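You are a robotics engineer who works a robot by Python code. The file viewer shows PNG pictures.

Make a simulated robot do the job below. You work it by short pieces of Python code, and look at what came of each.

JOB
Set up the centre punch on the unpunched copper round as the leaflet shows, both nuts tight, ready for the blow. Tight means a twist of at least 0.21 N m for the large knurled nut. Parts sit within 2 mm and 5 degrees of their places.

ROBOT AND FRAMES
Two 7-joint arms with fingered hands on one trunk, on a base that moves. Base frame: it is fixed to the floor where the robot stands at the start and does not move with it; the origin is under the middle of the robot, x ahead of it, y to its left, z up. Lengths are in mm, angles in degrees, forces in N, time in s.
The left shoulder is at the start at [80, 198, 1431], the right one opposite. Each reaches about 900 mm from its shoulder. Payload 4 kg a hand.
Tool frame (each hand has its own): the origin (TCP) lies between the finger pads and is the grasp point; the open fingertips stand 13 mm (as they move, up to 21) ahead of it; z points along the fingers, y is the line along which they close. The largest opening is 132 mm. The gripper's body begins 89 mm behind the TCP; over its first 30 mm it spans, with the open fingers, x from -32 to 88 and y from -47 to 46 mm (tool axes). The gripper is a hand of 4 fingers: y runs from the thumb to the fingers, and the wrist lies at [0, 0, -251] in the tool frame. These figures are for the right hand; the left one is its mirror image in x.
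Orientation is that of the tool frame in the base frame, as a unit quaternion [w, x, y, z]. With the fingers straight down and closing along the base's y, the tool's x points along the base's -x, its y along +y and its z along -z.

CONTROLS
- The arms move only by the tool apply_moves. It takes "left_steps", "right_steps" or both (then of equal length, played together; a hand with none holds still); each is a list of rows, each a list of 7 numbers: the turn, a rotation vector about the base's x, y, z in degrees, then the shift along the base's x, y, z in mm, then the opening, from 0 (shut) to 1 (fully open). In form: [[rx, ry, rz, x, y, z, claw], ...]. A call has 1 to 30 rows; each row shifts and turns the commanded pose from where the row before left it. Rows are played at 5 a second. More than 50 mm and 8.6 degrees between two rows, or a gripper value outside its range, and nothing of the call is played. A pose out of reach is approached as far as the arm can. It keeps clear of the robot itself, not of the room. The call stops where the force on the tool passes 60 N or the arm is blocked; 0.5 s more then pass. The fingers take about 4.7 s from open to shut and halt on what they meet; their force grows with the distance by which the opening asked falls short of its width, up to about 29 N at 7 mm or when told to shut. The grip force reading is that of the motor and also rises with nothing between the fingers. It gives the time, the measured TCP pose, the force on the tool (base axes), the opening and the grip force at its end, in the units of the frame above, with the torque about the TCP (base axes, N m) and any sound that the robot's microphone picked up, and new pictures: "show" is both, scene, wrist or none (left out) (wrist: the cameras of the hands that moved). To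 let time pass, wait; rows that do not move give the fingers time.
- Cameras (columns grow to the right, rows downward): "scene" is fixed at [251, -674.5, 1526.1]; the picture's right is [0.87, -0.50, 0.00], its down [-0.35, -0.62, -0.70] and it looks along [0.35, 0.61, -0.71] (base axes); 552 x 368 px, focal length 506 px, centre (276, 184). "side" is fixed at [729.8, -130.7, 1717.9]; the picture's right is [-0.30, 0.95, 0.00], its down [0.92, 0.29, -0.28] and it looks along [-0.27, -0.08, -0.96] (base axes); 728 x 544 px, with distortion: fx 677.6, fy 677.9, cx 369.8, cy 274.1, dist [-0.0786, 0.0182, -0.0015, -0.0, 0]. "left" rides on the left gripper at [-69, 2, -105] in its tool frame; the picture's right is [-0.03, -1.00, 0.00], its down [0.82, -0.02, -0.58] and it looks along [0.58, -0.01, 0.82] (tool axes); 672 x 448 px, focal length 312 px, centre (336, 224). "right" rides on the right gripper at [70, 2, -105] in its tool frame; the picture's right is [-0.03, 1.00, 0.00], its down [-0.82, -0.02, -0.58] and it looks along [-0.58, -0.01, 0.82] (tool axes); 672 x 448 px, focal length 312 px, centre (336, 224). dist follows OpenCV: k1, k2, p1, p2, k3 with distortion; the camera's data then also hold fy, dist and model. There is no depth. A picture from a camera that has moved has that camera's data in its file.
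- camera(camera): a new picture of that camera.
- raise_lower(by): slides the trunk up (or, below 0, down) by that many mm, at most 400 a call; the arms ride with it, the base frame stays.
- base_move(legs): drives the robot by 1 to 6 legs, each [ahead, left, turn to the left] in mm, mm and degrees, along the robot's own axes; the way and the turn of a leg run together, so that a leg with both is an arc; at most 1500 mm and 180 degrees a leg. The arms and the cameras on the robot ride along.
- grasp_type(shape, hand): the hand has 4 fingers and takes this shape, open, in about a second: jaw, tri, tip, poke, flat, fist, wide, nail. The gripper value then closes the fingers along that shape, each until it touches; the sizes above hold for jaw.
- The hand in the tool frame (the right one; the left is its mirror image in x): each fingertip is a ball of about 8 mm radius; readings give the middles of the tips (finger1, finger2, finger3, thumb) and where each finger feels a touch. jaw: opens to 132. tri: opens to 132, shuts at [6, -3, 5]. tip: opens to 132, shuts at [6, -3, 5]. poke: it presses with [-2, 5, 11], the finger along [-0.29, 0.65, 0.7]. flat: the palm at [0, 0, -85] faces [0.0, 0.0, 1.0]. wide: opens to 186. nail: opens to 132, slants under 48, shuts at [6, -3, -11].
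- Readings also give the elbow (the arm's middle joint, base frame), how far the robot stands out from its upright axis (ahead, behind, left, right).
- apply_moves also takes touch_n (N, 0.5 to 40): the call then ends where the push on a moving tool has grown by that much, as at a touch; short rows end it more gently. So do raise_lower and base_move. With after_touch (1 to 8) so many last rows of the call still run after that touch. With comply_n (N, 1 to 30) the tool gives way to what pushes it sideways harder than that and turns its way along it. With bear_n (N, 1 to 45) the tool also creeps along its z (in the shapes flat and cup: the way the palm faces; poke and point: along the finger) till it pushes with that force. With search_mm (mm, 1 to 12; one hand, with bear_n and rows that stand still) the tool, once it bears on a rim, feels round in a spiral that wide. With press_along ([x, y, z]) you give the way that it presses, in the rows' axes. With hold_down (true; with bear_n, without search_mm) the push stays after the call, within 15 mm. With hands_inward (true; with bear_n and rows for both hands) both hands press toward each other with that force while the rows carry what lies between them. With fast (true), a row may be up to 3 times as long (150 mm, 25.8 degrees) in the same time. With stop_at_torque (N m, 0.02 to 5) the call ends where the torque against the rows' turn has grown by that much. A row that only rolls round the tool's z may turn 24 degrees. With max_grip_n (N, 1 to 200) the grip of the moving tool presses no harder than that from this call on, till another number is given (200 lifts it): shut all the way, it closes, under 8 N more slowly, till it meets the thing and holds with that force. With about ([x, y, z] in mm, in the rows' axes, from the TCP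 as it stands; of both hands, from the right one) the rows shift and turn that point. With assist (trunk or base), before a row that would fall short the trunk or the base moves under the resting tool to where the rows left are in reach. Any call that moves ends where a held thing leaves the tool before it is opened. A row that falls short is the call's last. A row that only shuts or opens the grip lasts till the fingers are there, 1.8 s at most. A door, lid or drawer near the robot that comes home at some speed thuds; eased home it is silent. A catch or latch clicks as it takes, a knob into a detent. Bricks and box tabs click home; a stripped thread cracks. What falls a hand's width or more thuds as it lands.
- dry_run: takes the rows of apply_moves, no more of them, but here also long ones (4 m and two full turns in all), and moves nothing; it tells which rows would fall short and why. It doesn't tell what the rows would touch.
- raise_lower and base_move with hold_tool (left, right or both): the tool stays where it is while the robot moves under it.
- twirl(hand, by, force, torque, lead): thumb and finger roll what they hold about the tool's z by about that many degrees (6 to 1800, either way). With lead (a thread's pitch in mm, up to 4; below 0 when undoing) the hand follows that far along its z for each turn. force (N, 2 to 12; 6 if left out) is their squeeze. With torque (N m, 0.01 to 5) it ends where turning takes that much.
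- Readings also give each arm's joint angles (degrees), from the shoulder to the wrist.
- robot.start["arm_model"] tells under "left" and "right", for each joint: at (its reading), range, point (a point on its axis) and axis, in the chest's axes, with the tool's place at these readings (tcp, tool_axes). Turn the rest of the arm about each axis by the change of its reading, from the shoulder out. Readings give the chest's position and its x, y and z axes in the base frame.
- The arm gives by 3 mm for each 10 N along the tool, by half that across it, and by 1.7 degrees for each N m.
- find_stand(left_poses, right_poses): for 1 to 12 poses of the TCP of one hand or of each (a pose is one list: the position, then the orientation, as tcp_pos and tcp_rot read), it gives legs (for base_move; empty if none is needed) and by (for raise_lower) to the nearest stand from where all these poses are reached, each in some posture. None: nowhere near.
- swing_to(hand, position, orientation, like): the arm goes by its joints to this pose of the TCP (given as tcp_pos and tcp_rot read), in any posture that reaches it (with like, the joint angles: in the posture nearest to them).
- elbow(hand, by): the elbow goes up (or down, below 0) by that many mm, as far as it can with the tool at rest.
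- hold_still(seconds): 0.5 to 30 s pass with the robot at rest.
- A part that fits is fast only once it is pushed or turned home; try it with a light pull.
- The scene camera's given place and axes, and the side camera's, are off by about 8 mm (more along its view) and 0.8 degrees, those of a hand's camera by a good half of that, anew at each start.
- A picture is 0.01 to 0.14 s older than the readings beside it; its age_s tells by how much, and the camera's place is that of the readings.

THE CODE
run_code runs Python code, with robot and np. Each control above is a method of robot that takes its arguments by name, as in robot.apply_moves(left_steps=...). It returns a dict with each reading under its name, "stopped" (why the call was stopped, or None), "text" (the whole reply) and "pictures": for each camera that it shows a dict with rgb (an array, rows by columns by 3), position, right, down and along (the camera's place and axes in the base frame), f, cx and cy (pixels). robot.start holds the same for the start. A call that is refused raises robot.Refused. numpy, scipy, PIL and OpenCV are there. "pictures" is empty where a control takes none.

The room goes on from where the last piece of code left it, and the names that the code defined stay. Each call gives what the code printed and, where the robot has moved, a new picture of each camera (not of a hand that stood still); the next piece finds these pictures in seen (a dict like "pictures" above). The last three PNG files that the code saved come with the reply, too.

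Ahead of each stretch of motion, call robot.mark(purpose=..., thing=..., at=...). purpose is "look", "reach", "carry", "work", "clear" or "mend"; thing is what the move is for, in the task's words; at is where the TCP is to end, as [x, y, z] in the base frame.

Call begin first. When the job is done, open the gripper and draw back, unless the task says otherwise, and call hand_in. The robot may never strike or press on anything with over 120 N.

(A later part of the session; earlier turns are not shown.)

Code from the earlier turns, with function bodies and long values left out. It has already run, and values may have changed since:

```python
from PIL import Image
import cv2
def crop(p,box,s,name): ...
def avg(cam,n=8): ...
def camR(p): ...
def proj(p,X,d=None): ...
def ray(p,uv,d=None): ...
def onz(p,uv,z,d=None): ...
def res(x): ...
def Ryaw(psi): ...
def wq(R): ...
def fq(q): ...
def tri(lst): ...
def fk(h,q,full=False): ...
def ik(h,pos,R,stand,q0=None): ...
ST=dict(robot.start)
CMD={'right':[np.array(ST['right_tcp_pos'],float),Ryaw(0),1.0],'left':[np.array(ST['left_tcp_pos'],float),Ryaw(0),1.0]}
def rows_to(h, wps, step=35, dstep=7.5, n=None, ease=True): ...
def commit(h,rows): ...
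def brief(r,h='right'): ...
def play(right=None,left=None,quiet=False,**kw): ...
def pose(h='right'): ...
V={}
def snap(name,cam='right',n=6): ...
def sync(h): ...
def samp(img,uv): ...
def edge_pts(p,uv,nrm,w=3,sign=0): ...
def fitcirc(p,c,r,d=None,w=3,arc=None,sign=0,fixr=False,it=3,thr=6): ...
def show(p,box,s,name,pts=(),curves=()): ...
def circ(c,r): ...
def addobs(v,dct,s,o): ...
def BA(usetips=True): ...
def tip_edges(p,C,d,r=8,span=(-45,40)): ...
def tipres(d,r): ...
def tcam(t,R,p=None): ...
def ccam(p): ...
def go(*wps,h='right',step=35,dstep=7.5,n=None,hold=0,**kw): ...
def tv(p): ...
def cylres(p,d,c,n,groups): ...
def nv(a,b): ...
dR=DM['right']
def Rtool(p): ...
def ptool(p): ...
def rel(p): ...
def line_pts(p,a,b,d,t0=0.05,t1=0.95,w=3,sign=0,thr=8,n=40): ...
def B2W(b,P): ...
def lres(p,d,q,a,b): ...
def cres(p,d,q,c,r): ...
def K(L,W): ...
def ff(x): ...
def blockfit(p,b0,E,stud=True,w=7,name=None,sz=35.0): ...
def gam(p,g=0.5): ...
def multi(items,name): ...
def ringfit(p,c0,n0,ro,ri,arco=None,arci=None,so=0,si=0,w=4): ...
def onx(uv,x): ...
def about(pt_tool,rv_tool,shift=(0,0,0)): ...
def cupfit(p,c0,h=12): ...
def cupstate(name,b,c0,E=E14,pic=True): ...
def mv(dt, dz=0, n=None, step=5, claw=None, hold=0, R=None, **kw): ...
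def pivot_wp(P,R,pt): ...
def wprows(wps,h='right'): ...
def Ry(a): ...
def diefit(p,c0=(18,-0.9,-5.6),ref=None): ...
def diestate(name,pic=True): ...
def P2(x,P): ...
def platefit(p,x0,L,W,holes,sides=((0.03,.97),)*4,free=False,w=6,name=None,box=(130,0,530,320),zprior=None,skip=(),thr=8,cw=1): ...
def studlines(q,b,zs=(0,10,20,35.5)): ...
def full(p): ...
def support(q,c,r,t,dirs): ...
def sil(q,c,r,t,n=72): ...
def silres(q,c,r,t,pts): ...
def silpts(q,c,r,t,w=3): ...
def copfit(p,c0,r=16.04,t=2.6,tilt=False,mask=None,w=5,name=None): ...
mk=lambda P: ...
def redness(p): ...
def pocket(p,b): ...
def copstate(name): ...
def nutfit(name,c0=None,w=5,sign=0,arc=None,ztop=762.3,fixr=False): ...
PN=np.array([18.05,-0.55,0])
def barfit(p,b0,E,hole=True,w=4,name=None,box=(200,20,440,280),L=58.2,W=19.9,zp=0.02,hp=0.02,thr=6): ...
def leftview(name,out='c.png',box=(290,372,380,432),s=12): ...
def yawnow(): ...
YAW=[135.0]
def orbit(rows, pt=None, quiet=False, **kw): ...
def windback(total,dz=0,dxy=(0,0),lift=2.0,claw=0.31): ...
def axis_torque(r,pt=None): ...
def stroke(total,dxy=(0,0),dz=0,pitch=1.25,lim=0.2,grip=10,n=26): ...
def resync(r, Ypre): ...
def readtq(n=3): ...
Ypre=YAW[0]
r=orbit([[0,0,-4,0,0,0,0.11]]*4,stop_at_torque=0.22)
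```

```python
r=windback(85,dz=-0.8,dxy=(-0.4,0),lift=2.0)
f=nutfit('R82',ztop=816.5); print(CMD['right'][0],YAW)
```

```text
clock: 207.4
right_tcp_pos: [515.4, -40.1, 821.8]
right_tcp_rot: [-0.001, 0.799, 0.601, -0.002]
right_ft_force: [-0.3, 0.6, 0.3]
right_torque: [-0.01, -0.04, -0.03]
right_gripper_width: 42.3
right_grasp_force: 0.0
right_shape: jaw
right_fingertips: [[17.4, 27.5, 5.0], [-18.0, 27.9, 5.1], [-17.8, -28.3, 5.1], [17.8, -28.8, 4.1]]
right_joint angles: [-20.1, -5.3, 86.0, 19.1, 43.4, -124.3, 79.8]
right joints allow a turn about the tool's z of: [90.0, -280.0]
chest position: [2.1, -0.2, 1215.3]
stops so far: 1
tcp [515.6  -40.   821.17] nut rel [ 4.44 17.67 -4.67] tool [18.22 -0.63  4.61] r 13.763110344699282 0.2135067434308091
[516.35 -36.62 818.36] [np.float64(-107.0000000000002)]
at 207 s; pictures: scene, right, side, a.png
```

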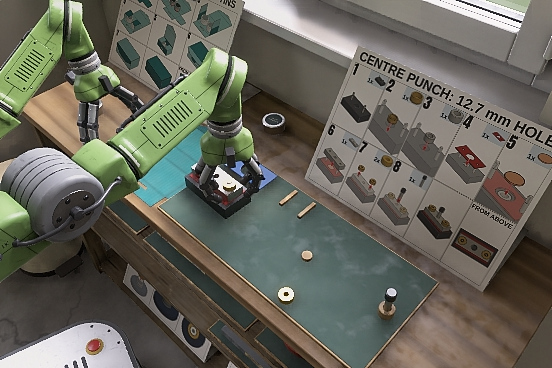

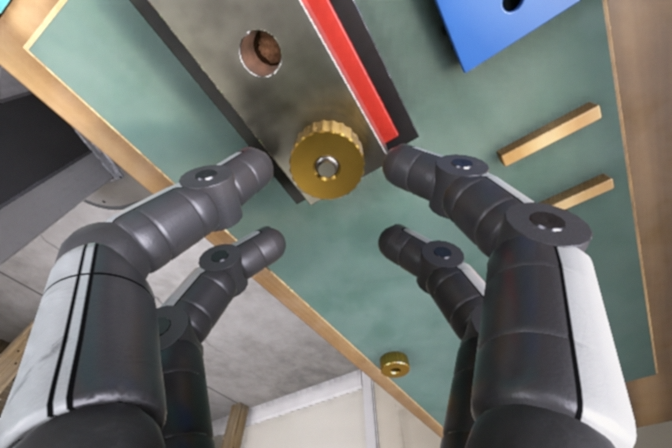

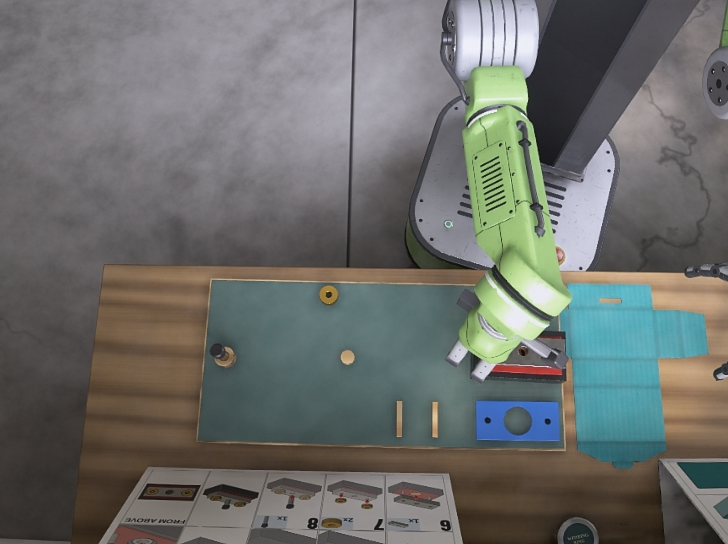

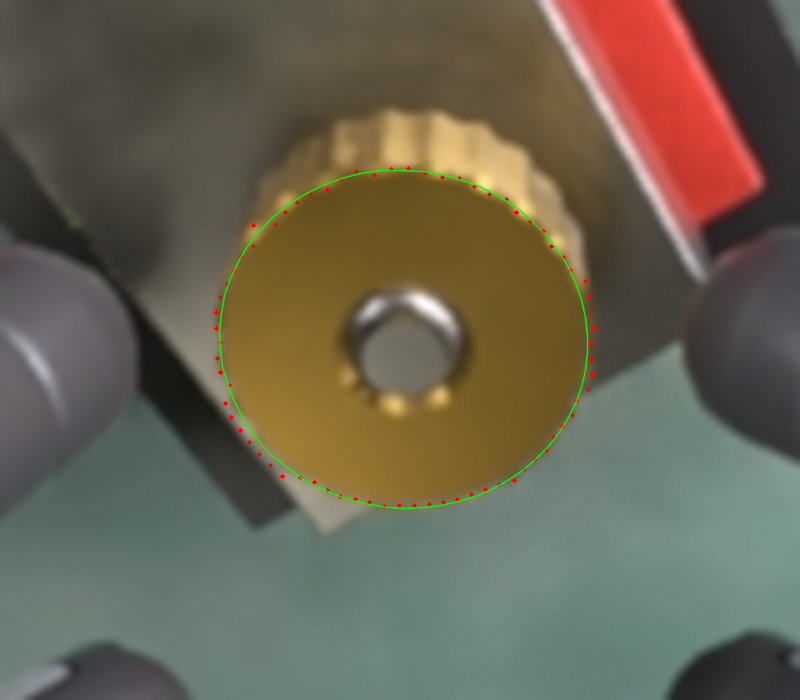

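```python
r=orbit([[0,0,0,0,0,-1.9,0.26],[0,0,0,0,0,0,0.08]],max_grip_n=22)
f=nutfit('R83',ztop=816.5); print(axis_torque(r))
```

```text
clock: 208.5
right_tcp_pos: [515.8, -38.0, 818.5]
right_tcp_rot: [0.002, 0.799, 0.602, -0.002]
right_ft_force: [-0.1, -0.3, 2.0]
right_torque: [0.0, -0.08, 0.24]
right_gripper_width: 26.2
right_grasp_force: 22.1
right_shape: jaw
right_fingertips: [[17.7, 25.7, 5.6], [-17.9, 5.5, -2.0], [-17.4, -5.5, -1.3], [17.9, -23.1, 4.7]]
right_touch: [[16.6, 24.4, 13.8], -, -, [21.4, -25.5, 14.0]]
right_joint angles: [-20.0, -5.3, 85.6, 19.3, 43.1, -123.9, 79.3]
right joints allow a turn about the tool's z of: [90.0, -280.0]
chest position: [1.8, -0.4, 1215.3]
stops so far: 1
tcp [516.6  -39.04 818.65] nut rel [ 3.99 18.53 -2.15] tool [18.92 -1.28  2.07] r 13.628186454419671 0.1638245645573928
0.2396831919680667
at 209 s; pictures: scene, right, side, a.png
```

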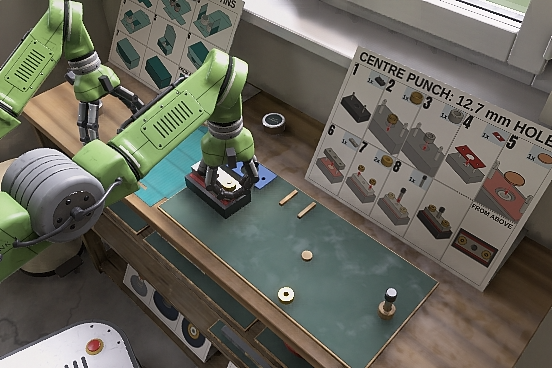

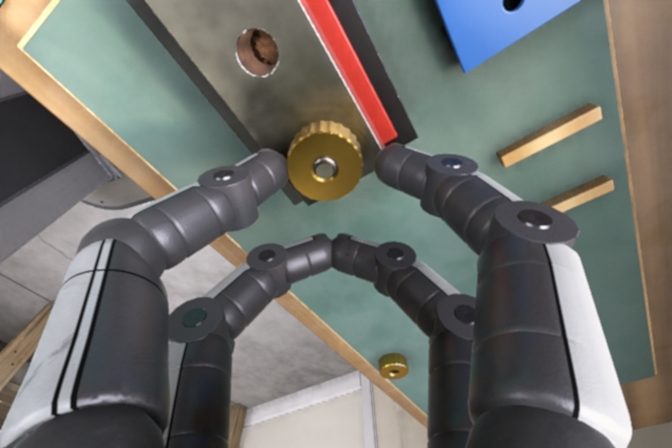

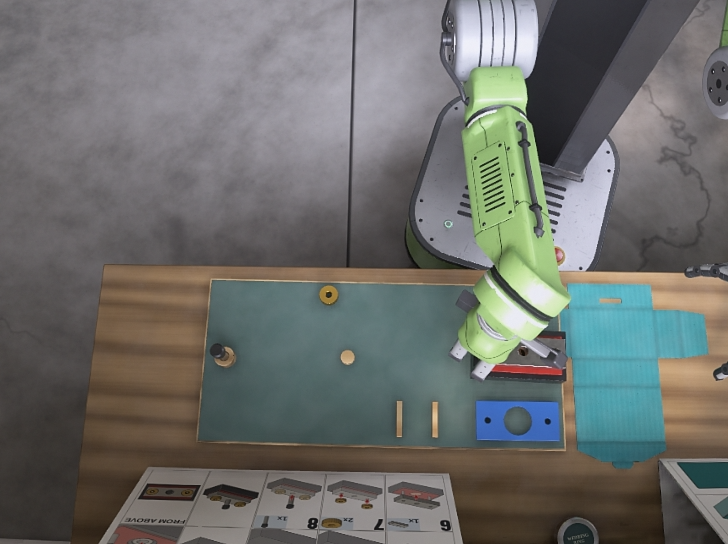

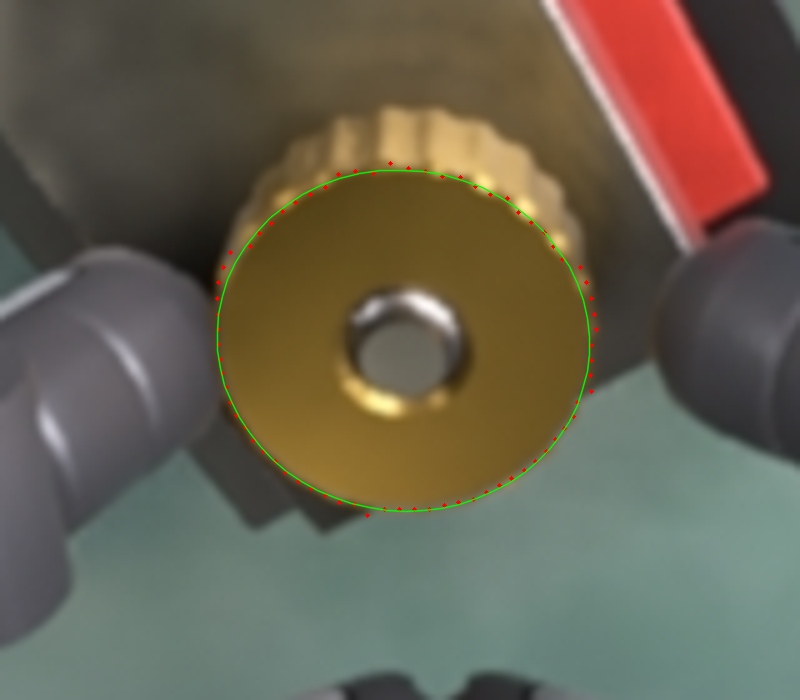

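```python
robot.mark(purpose='mend',thing='first knurled nut',at=[516.,-38.,820.5])
r=orbit([[0,0,0,0,0,0,0.30],[0,0,0,0,0.3,2.0,0.30]])
f=nutfit('R84',ztop=816.5); print(axis_torque(r))
```

```text
clock: 209.9
right_tcp_pos: [514.5, -36.9, 820.4]
right_tcp_rot: [0.0, 0.801, 0.599, -0.003]
right_ft_force: [0.2, -0.4, 0.1]
right_torque: [-0.02, -0.01, -0.02]
right_gripper_width: 39.7
right_grasp_force: 0.1
right_shape: jaw
right_fingertips: [[18.4, 28.3, 5.1], [-18.1, 27.7, 5.8], [-18.0, -27.1, 5.2], [18.6, -26.8, 5.7]]
right_joint angles: [-20.2, -5.1, 85.9, 18.9, 43.3, -124.2, 79.9]
right joints allow a turn about the tool's z of: [90.0, -280.0]
chest position: [2.0, -0.1, 1215.3]
stops so far: 1
tcp [515.2  -37.13 820.46] nut rel [ 4.29 16.97 -3.96] tool [17.51 -0.67  3.88] r 13.750800227496807 0.2186450867729226
-0.014615042281667628
at 210 s; pictures: scene, right, side, a.png
```

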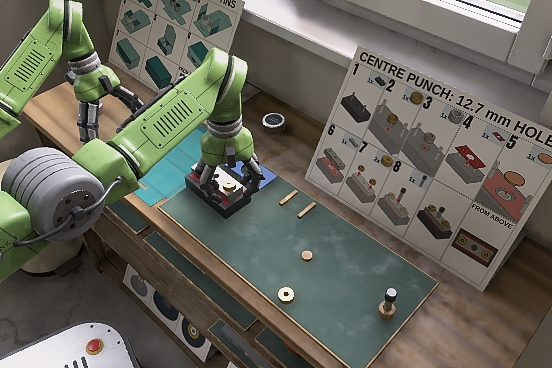

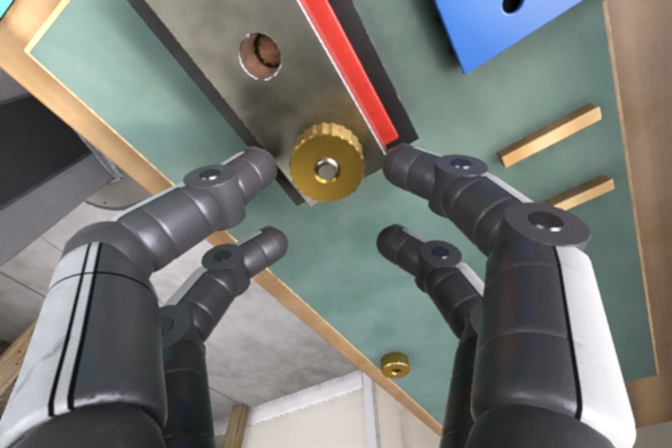

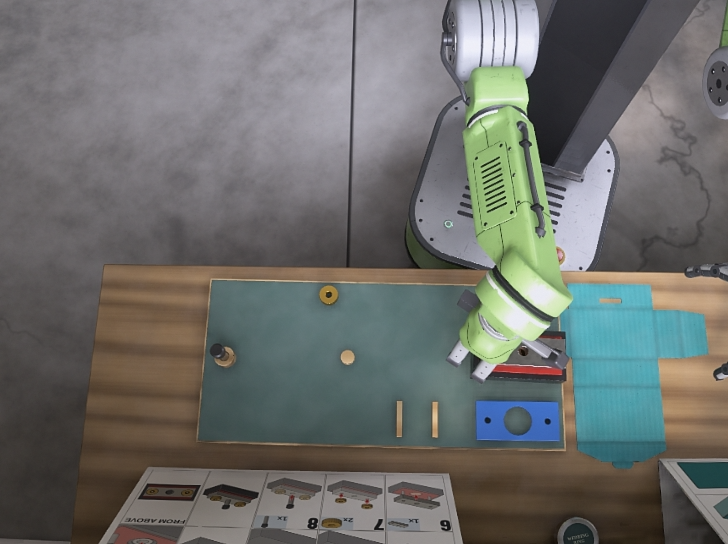

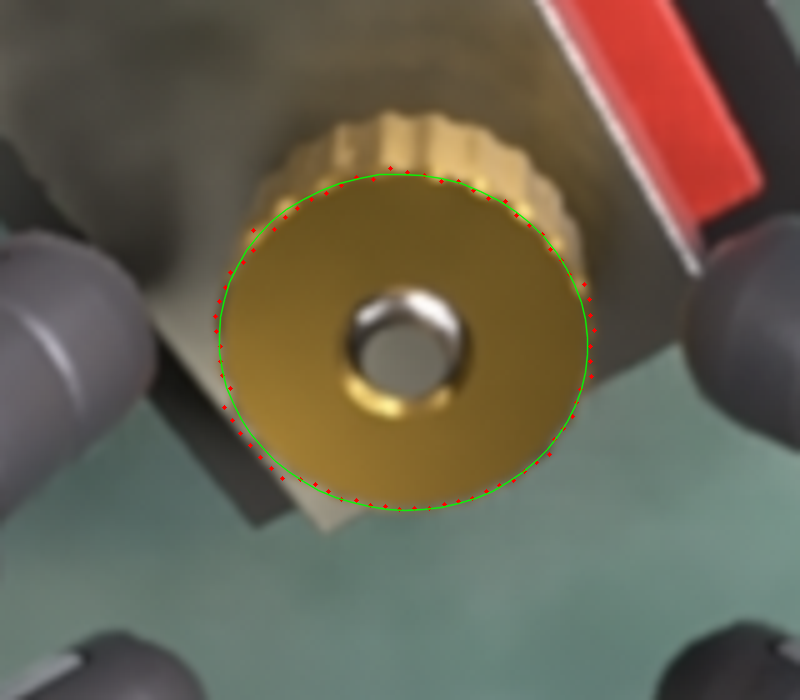

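```python
robot.mark(purpose='work',thing='first knurled nut',at=[506.,-28.,820.])
r=orbit([[0,0,0,0,0,0,0.22],[0,0,0,0,0,0,0.09]],max_grip_n=20)
f=nutfit('R85',ztop=816.5); print(axis_torque(r))
```

```text
clock: 211.2
right_tcp_pos: [514.4, -37.0, 820.4]
right_tcp_rot: [0.0, 0.801, 0.599, -0.003]
right_ft_force: [0.3, 0.6, -0.2]
right_mean force: [-0.03, -0.2, 0.15]
right_torque: [0.0, -0.01, 0.05]
right_gripper_width: 22.2
right_grasp_force: 11.1
right_shape: jaw
right_fingertips: [[18.3, 19.2, 4.8], [-18.3, 8.4, 0.3], [-17.3, -7.1, 0.9], [17.8, -20.0, 5.1]]
right_touch: [[18.4, 14.0, 5.5], -, -, [20.0, -13.6, 5.0]]
right_joint angles: [-20.2, -5.1, 85.8, 18.9, 43.3, -124.2, 79.9]
right joints allow a turn about the tool's z of: [90.0, -280.0]
chest position: [1.9, -0.2, 1215.3]
stops so far: 1
tcp [515.11 -37.23 820.46] nut rel [ 4.42 17.04 -3.96] tool [17.61 -0.55  3.88] r 13.58637587683257 0.16512645178136864
0.05042760517241125
at 211 s; pictures: scene, right, side, a.png
```

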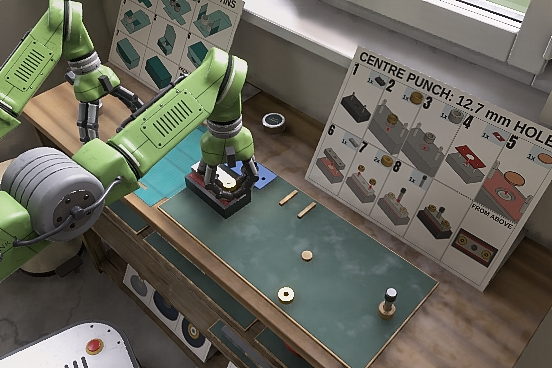

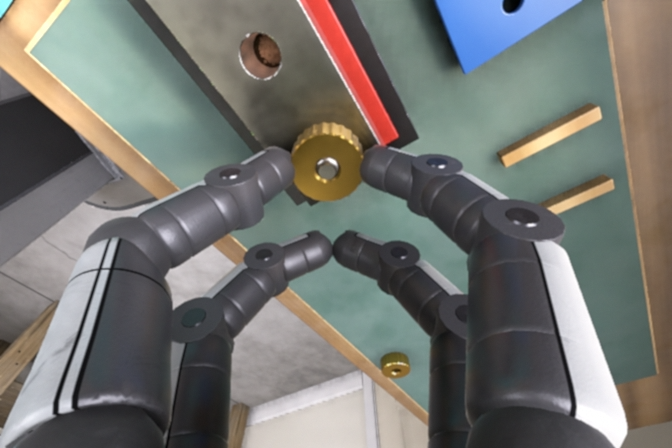

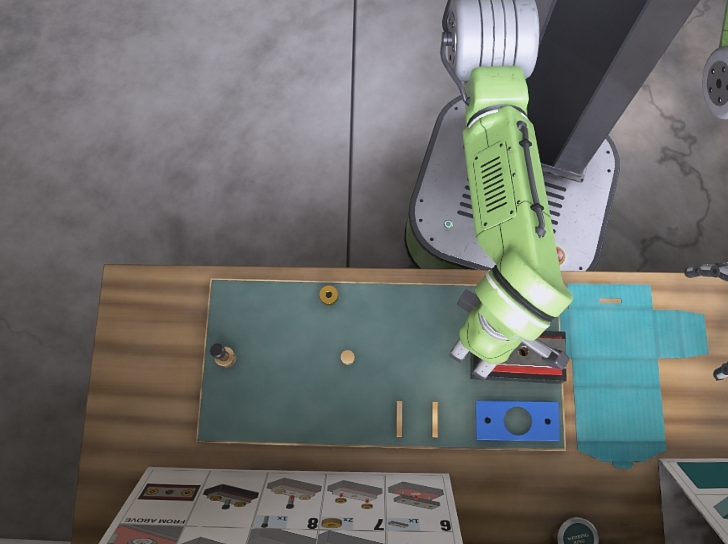

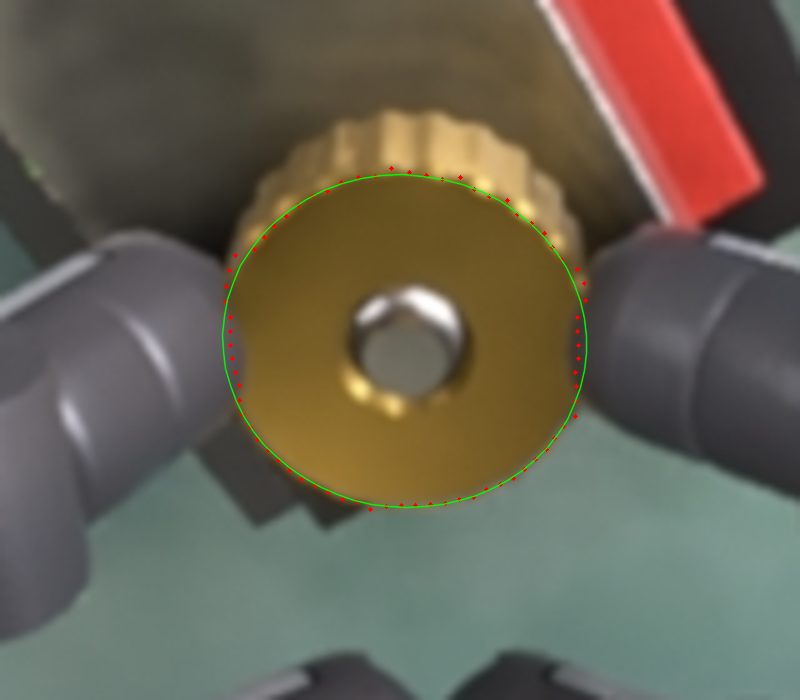

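```python
Ypre=YAW[0]
rows=[[0,0,-2,0,0,-0.4,0.07]]+[[0,0,-4,0,0,0,0.07]]*16
r=orbit(rows,stop_at_torque=0.27)
if r['stopped']: resync(r,Ypre)
print(axis_torque(r),YAW); readtq(1)
f=nutfit('R86',ztop=816.4)
```

```text
clock: 216.6
right_tcp_pos: [502.5, -26.4, 820.5]
right_tcp_rot: [0.0, 0.989, 0.151, 0.001]
right_ft_force: [-0.1, 0.7, -0.7]
right_torque: [0.01, 0.02, 0.21]
right_gripper_width: 19.4
right_grasp_force: 19.7
right_shape: jaw
right_fingertips: [[17.9, 18.7, 4.9], [-16.8, 4.7, 0.4], [-17.8, -5.7, 0.5], [17.9, -19.4, 4.5]]
right_touch: [[17.0, 14.4, 4.5], -, -, [18.2, -14.4, 4.9]]
right_joint angles: [-22.1, -7.7, 94.9, 8.6, 39.6, -117.6, 134.3]
right joints allow a turn about the tool's z of: [30.0, -340.0]
chest position: [2.0, -0.1, 1215.2]
stops so far: 1
stopped in row 16 (right hand): the torque grew by the amount asked; the commanded pose is now the measured one
STOPPED: stopped in row 16 (right hand): the torque grew by the amount asked; the commanded pose is now the measured one
0.19746442496572783 [np.float64(-162.63828174174455)]
axis torque [0.21] force [-0.48, 0.92, -0.27] [0.0, 0.04, 0.23]
tcp [503.21 -25.91 819.87] nut rel [16.3   5.32 -3.47] tool [17.14 -0.22  3.51] r 13.656090694336532 0.1280886851567562
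at 217 s; pictures: scene, right, side, a.png
```

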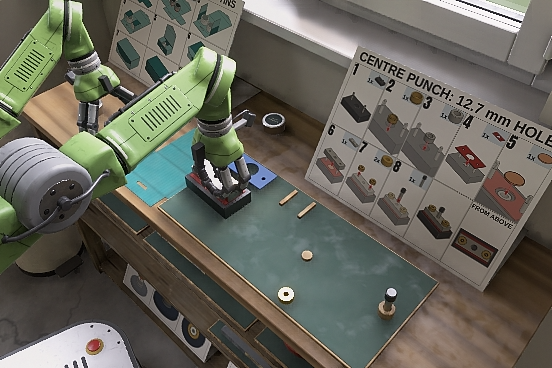

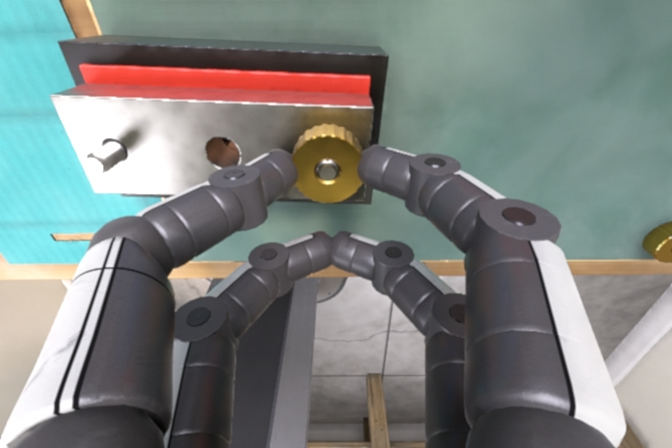

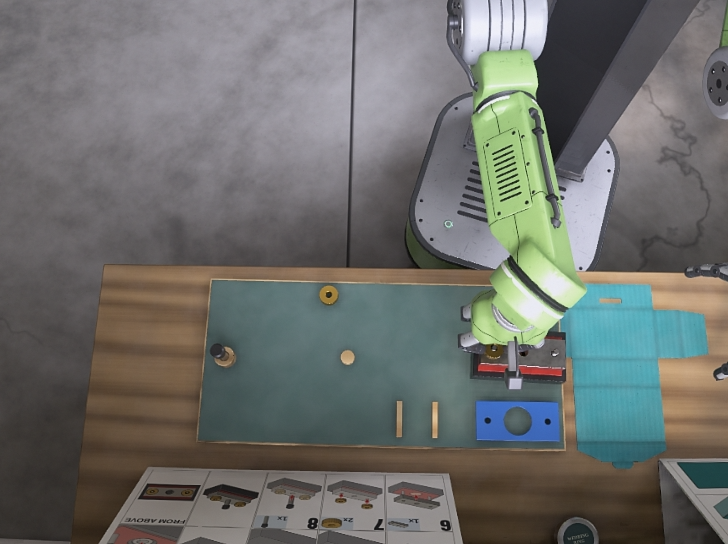

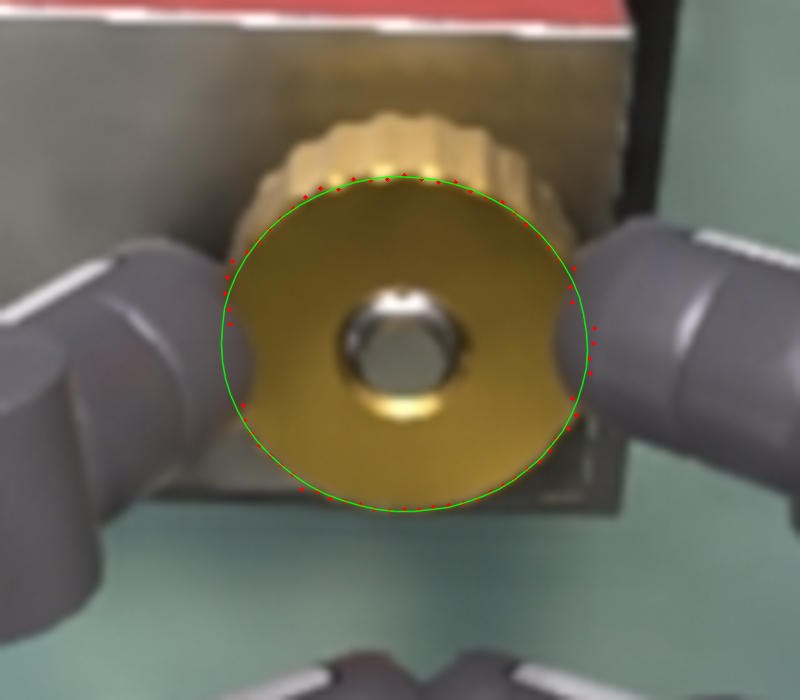

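```python
sync('right'); CMD['right'][1]=Ryaw(YAW[0]); Ypre=YAW[0]
r=orbit([[0,0,-2.5,0,0,0,0.07]]*4,stop_at_torque=0.22)
if r['stopped']: resync(r,Ypre)
print(axis_torque(r),YAW); readtq(2)
f=nutfit('R87',ztop=816.4); leftview('L87')
```

```text
clock: 218.8
right_tcp_pos: [500.3, -23.1, 819.6]
right_tcp_rot: [-0.001, 0.998, 0.063, 0.0]
right_ft_force: [-6.0, -0.5, 0.8]
right_torque: [0.02, 0.01, 0.15]
right_gripper_width: 19.3
right_grasp_force: 20.0
right_shape: jaw
right_fingertips: [[17.9, 18.7, 4.9], [-16.8, 4.7, 0.4], [-17.8, -5.7, 0.5], [17.9, -17.8, 4.8]]
right_touch: [[19.7, 14.2, 5.3], -, -, [18.3, -13.6, 4.7]]
right_joint angles: [-22.5, -7.9, 92.5, 12.6, 40.9, -119.8, 146.1]
right joints allow a turn about the tool's z of: [20.0, -350.0]
chest position: [1.3, 0.9, 1215.9]
stops so far: 1
0.14176576937448485 [np.float64(-172.63828174174455)]
axis torque [0.19 0.17] force [-6.71, -0.53, 0.81] [-0.02, 0.03, 0.18]
tcp [500.78 -22.68 819.54] nut rel [19.8   2.39 -3.14] tool [19.94  0.12  3.15] r 13.855090104361041 0.2361258874335963
at 220 s; pictures: scene, right, side, a.png, c.png
```

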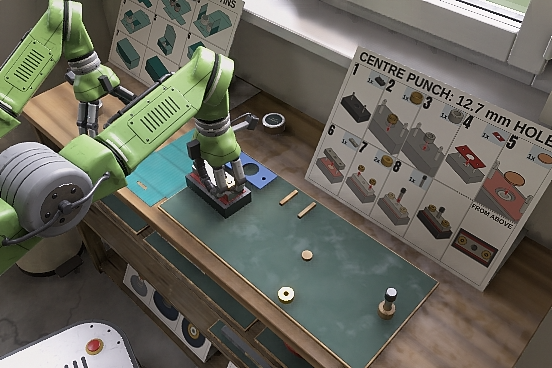

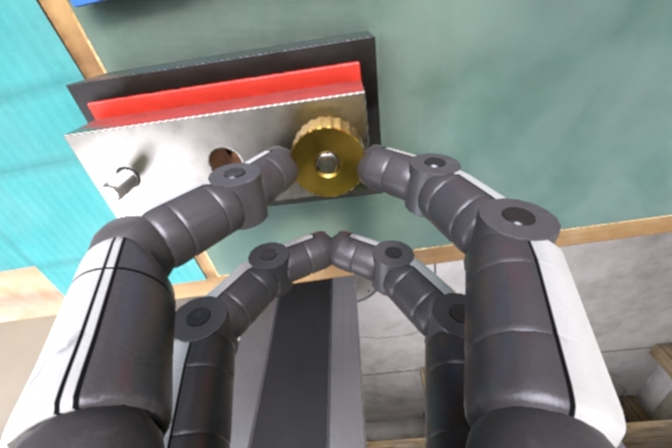

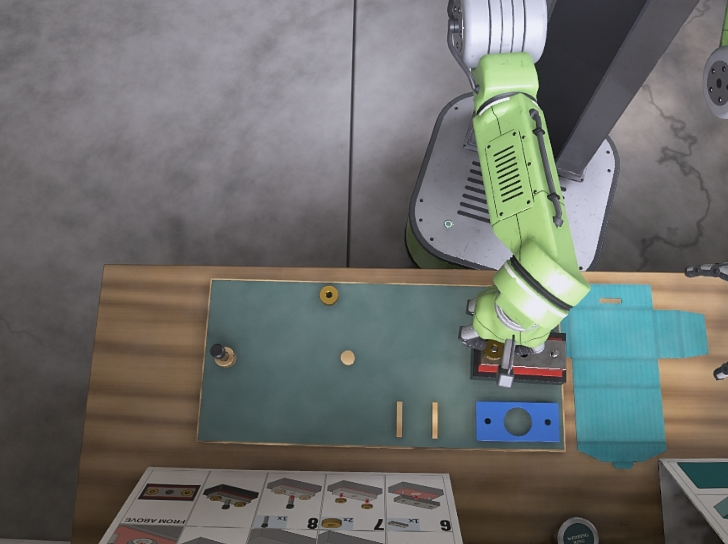

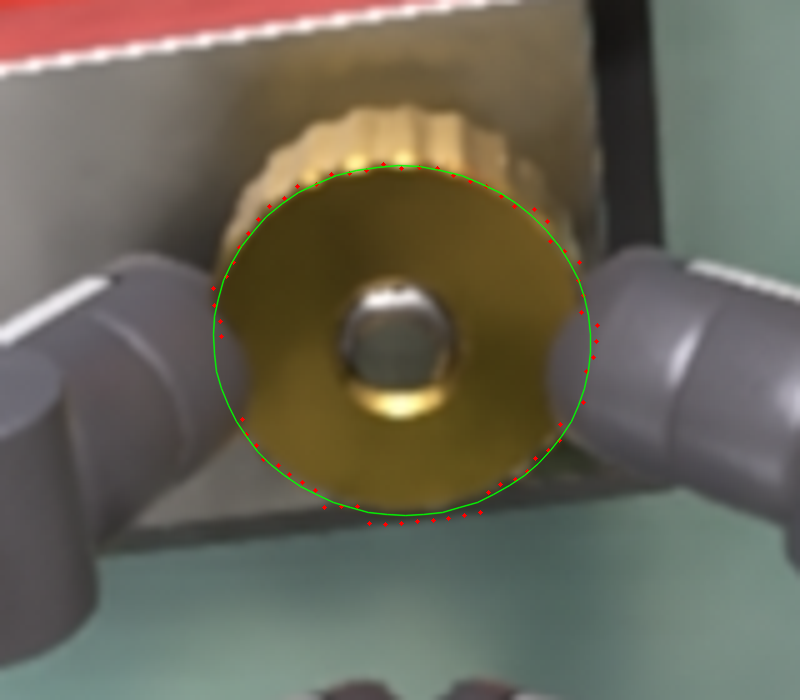

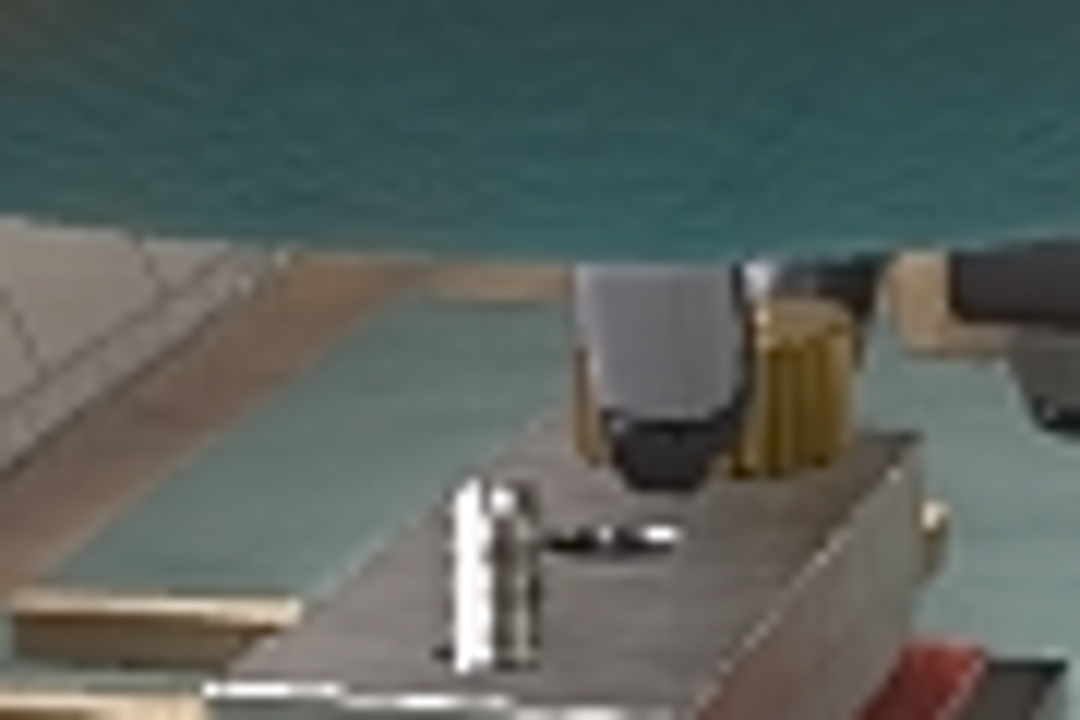

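```python
from scipy.ndimage import map_coordinates
def unwrap(name,ztop,c0=None):
    p=V[name]; q=rel(p); tcp=ptool(p); Rt=Rtool(p)
    c=Rt.apply([18.5,-.5,0]); c[2]=ztop-tcp[2]; f=fitcirc(q,c,13.8,dR,w=6); c=f['c']
    v=Rt.apply([1,0,0]); a0=np.degrees(np.arctan2(v[1],v[0]))
    th=np.radians(a0+np.arange(-60,60,0.1)); out=[]
    for dz in np.arange(-3,14,0.1):
        uv=proj(q,c+np.c_[13.9*np.cos(th),13.9*np.sin(th),-dz+0*th],dR)-0.5
        out.append(np.stack([map_coordinates(p['rgb'][:,:,k].astype(float),[uv[:,1],uv[:,0]],order=1) for k in range(3)],1))
    out=np.array(out); g=out[55:105].mean((0,2)); from scipy.ndimage import gaussian_filter1d as gf
    g=(g-gf(g,80))*np.hanning(len(g)); res=[]
    for N in range(18,34): res.append((abs((g*np.exp(-1j*N*th)).sum()),N))
    N=max(res)[1]; ph=lambda N:np.degrees(-np.angle((g*np.exp(-1j*N*(th-np.radians(a0)))).sum()))/N
    print(name,'hand',round(a0,1),'N',N,'phase in hand (24)',round(ph(24),1))
    return np.clip(out,0,255).astype(np.uint8)
ims=[unwrap(k,z) for k,z in [('R80',816.7),('R81',816.6),('R85',816.6),('R86',816.4),('R87',816.4)]]
im=np.vstack(ims).copy()
for x in range(0,1200,150): cv2.line(im,(x,0),(x,im.shape[0]),(0,255,255),1)
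Image.fromarray(im).save('a.png')
```

```text
R80 hand 4.7 N 23 phase in hand (24) 1.5
R81 hand -11.2 N 22 phase in hand (24) 3.6
R85 hand 73.6 N 22 phase in hand (24) 0.9
R86 hand 17.3 N 21 phase in hand (24) -7.0
R87 hand 7.2 N 21 phase in hand (24) 0.0
at 220 s; pictures: a.png
```

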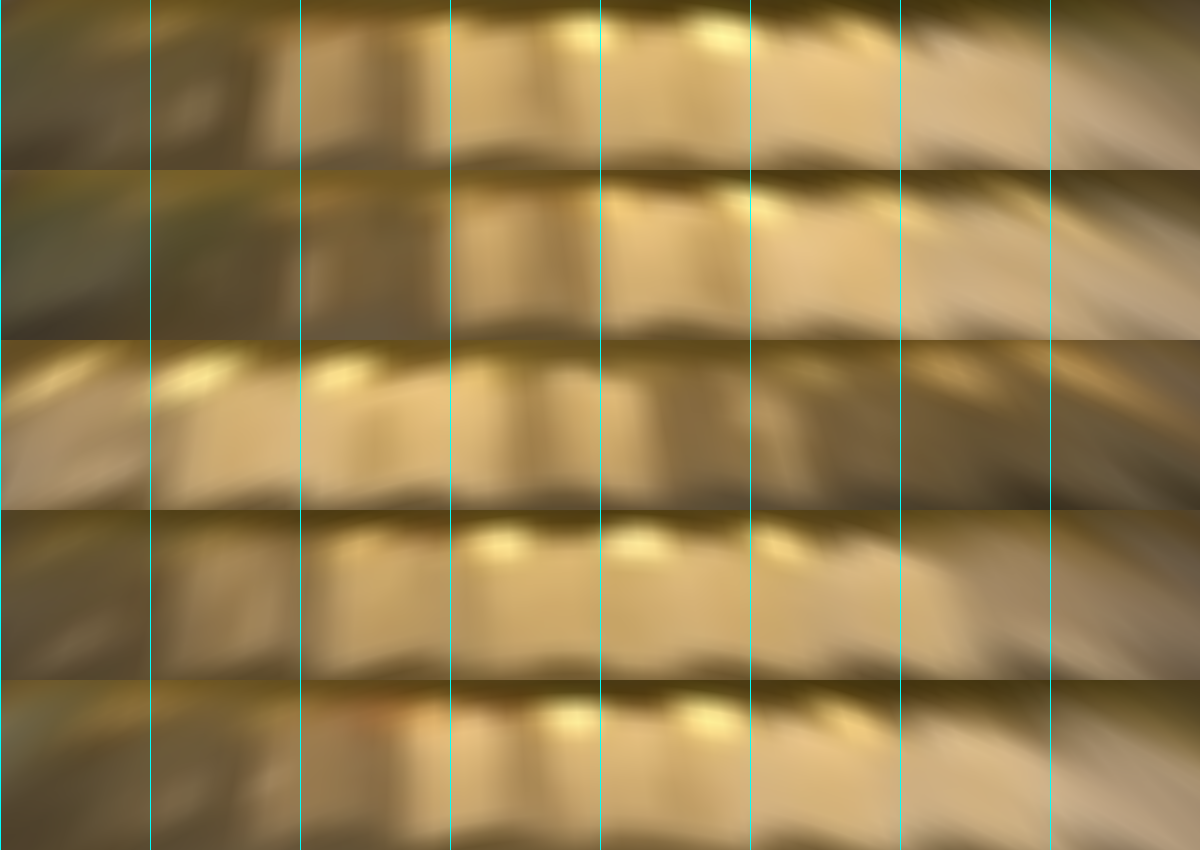

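```python
d=CMD['right'][1].apply([2.4,0.5,0])
print(CMD['right'][0]+CMD['right'][1].apply(PN)+d)
r=windback(45,dz=0.0,dxy=(float(d[0]),float(d[1])),lift=1.5,claw=0.27)
f=nutfit('R88',ztop=816.4); print(CMD['right'][0],YAW)
```

```text
[522.11 -20.68 820.5 ]
clock: 222.6
right_tcp_pos: [511.7, -33.9, 819.2]
right_tcp_rot: [-0.003, 0.9, 0.437, -0.001]
right_ft_force: [-0.9, 1.0, 0.5]
right_torque: [0.01, 0.01, -0.01]
right_gripper_width: 35.0
right_grasp_force: 0.0
right_shape: jaw
right_fingertips: [[18.5, 25.9, 5.4], [-18.0, 25.2, 4.9], [-17.6, -25.2, 4.6], [18.8, -26.3, 6.3]]
right_touch: [-, -, -, [16.1, -29.2, 13.9]]
right_joint angles: [-20.5, -6.4, 87.3, 18.5, 43.2, -123.4, 101.6]
right joints allow a turn about the tool's z of: [70.0, -300.0]
chest position: [1.5, 1.7, 1215.7]
stops so far: 1
tcp [511.7  -34.76 819.49] nut rel [ 9.43 15.06 -3.09] tool [17.66 -1.89  3.13] r 13.726682015659808 0.19243782232579942
[511.52 -35.31 820.5 ] [np.float64(-127.63828174174455)]
at 223 s; pictures: scene, right, side, a.png
```

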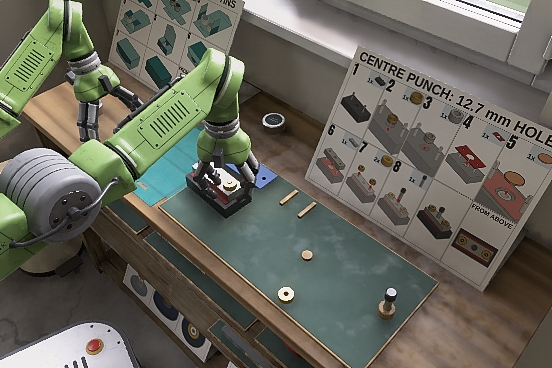

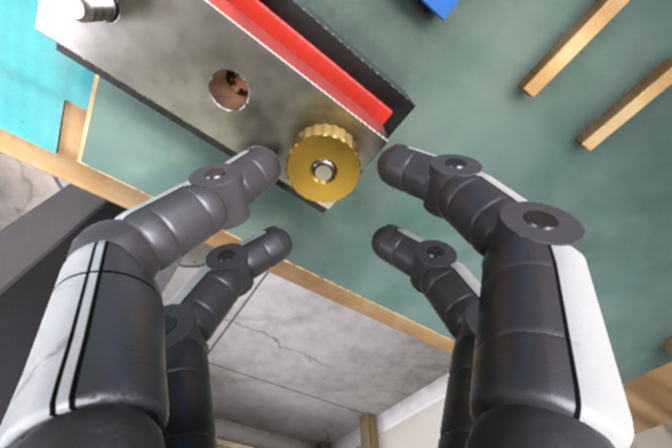

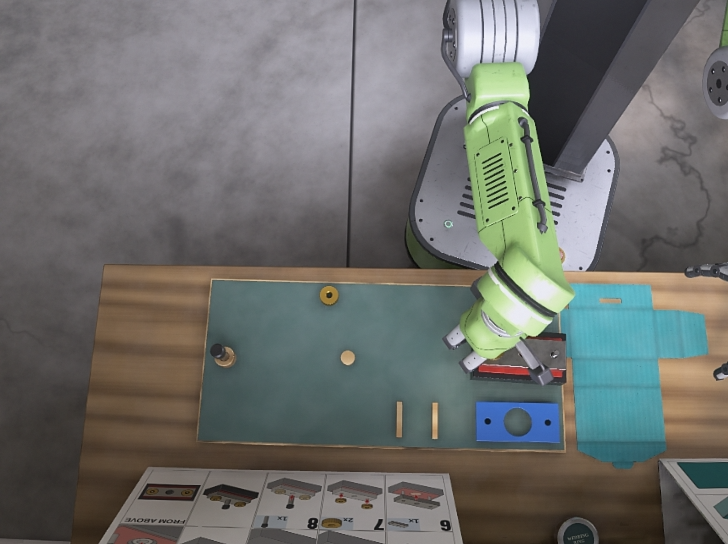

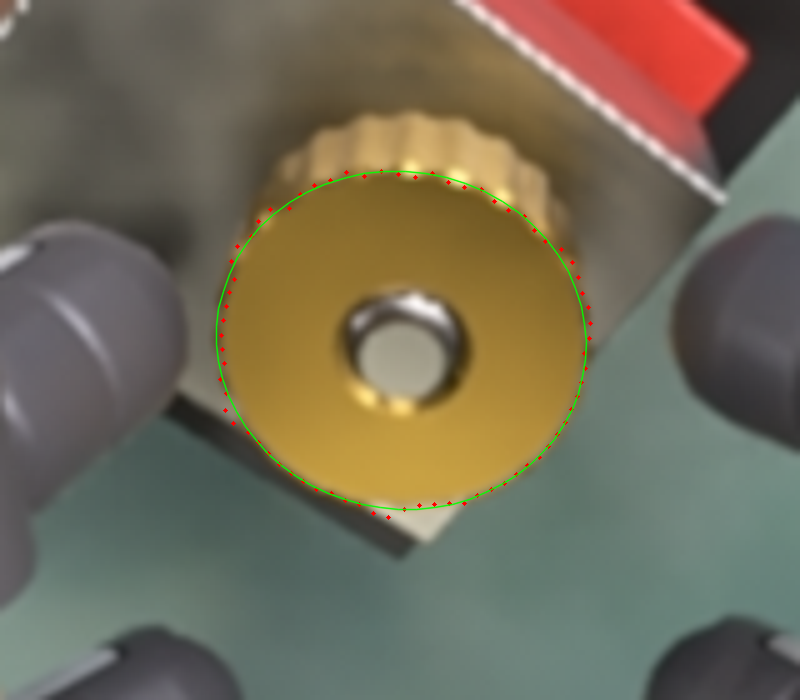

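```python
d=CMD['right'][1].apply([-0.3,-1.1,-0.9])
r=orbit([[0,0,0,*d,0.27],[0,0,0,0,0,0,0.0],[0,0,0,0,0,0,0.0]],max_grip_n=200)
f=nutfit('R89',ztop=816.4); print(axis_torque(r))
```

```text
clock: 224.9
right_tcp_pos: [511.6, -33.7, 819.5]
right_tcp_rot: [-0.002, 0.9, 0.436, -0.001]
right_ft_force: [-0.7, 0.9, -0.1]
right_mean force: [0.08, 0.41, 0.12]
right_torque: [-0.04, 0.03, 0.02]
right_gripper_width: 16.5
right_grasp_force: 29.3
right_shape: jaw
right_fingertips: [[18.1, 17.8, 4.4], [-17.2, 4.9, 3.2], [-17.5, -4.9, 3.4], [18.1, -18.4, 3.7]]
right_touch: [[17.7, 12.8, 4.4], -, -, [17.9, -14.1, 3.8]]
right_joint angles: [-20.8, -6.5, 87.5, 18.4, 43.1, -123.5, 102.1]
right joints allow a turn about the tool's z of: [70.0, -300.0]
chest position: [1.9, 1.9, 1215.6]
stops so far: 1
tcp [511.43 -34.54 819.84] nut rel [10.22 13.6  -3.44] tool [17.01 -0.41  3.45] r 13.758932819784384 0.10158798765779231
0.01682962051946786
at 225 s; pictures: scene, right, side, a.png
```

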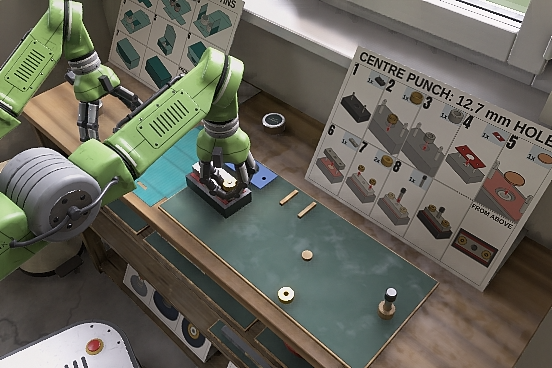

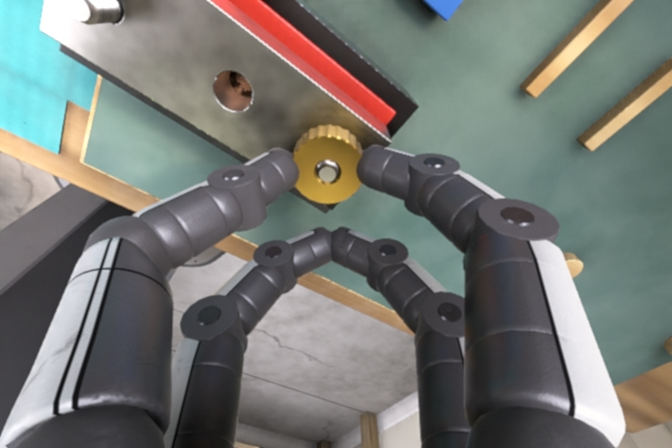

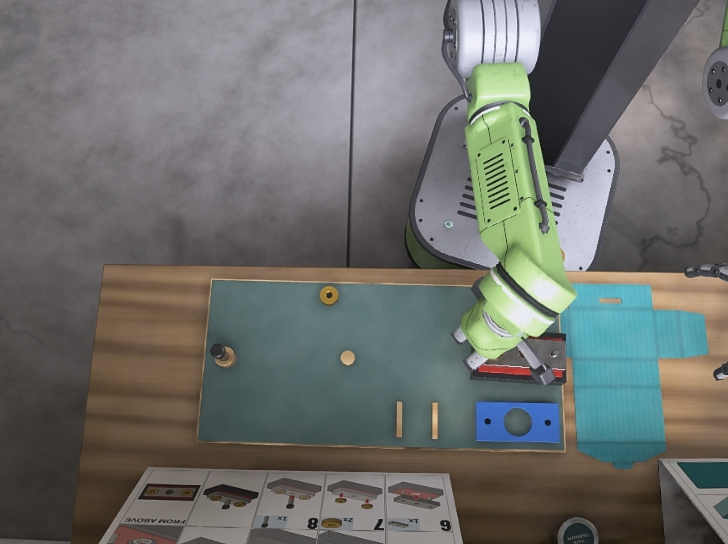

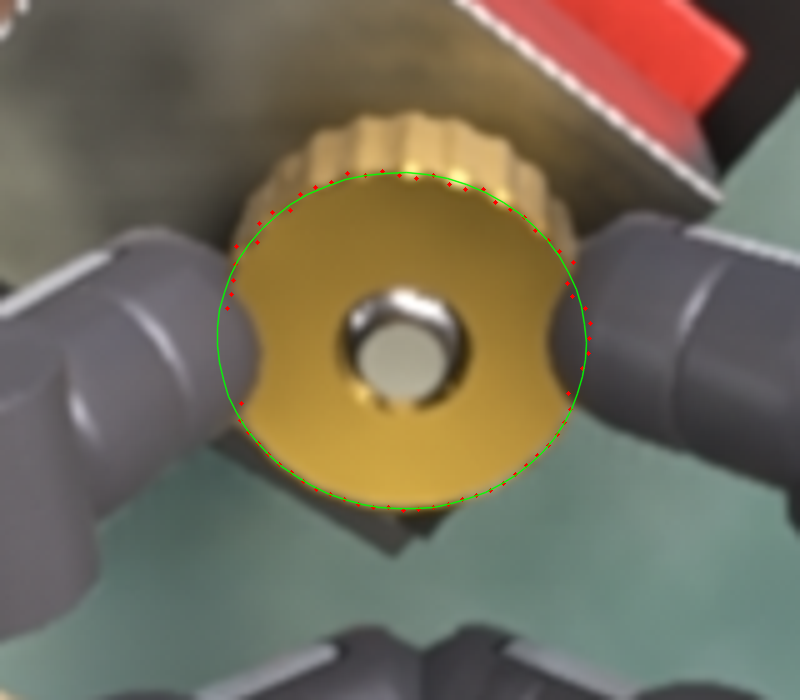

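```python
Ypre=YAW[0]
rows=[[0,0,-3,0,0,-0.1,0.0] for i in range(4)]
r=orbit(rows,stop_at_torque=0.42)
if r['stopped']: resync(r,Ypre)
print(axis_torque(r),YAW); readtq(1)
f=nutfit('R90',ztop=816.4)
im=np.vstack([unwrap(k,816.4) for k in('R87','R88','R89','R90')]).copy()
for x in range(0,1200,150): cv2.line(im,(x,0),(x,im.shape[0]),(0,255,255),1)
Image.fromarray(im).save('b.png')
```

```text
clock: 226.0
right_tcp_pos: [507.9, -30.9, 819.8]
right_tcp_rot: [-0.002, 0.938, 0.347, -0.001]
right_ft_force: [1.4, 0.2, -0.9]
right_torque: [0.0, 0.02, 0.4]
right_gripper_width: 16.5
right_grasp_force: 28.6
right_shape: jaw
right_fingertips: [[18.1, 17.8, 4.4], [-17.2, 4.9, 3.2], [-17.5, -4.9, 3.4], [16.3, -17.9, 4.5]]
right_touch: [[17.9, 14.1, 4.2], -, -, [17.6, -13.8, 4.5]]
right_joint angles: [-21.2, -7.1, 89.4, 16.3, 42.4, -122.2, 112.9]
right joints allow a turn about the tool's z of: [60.0, -310.0]
chest position: [2.4, 0.8, 1214.8]
stops so far: 1
0.4142723675327569 [np.float64(-139.63828174174455)]
axis torque [0.38] force [2.28, 1.11, -0.27] [-0.06, -0.04, 0.37]
tcp [508.15 -31.56 819.96] nut rel [12.3  10.89 -3.56] tool [16.43 -0.25  3.56] r 13.748538675366405 0.12001612297998232
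R87 hand 7.2 N 21 phase in hand (24) 0.0
R88 hand 51.8 N 22 phase in hand (24) 6.5
R89 hand 51.7 N 21 phase in hand (24) 7.3
R90 hand 40.6 N 24 phase in hand (24) 1.8
at 227 s; pictures: scene, right, side, a.png, b.png
```

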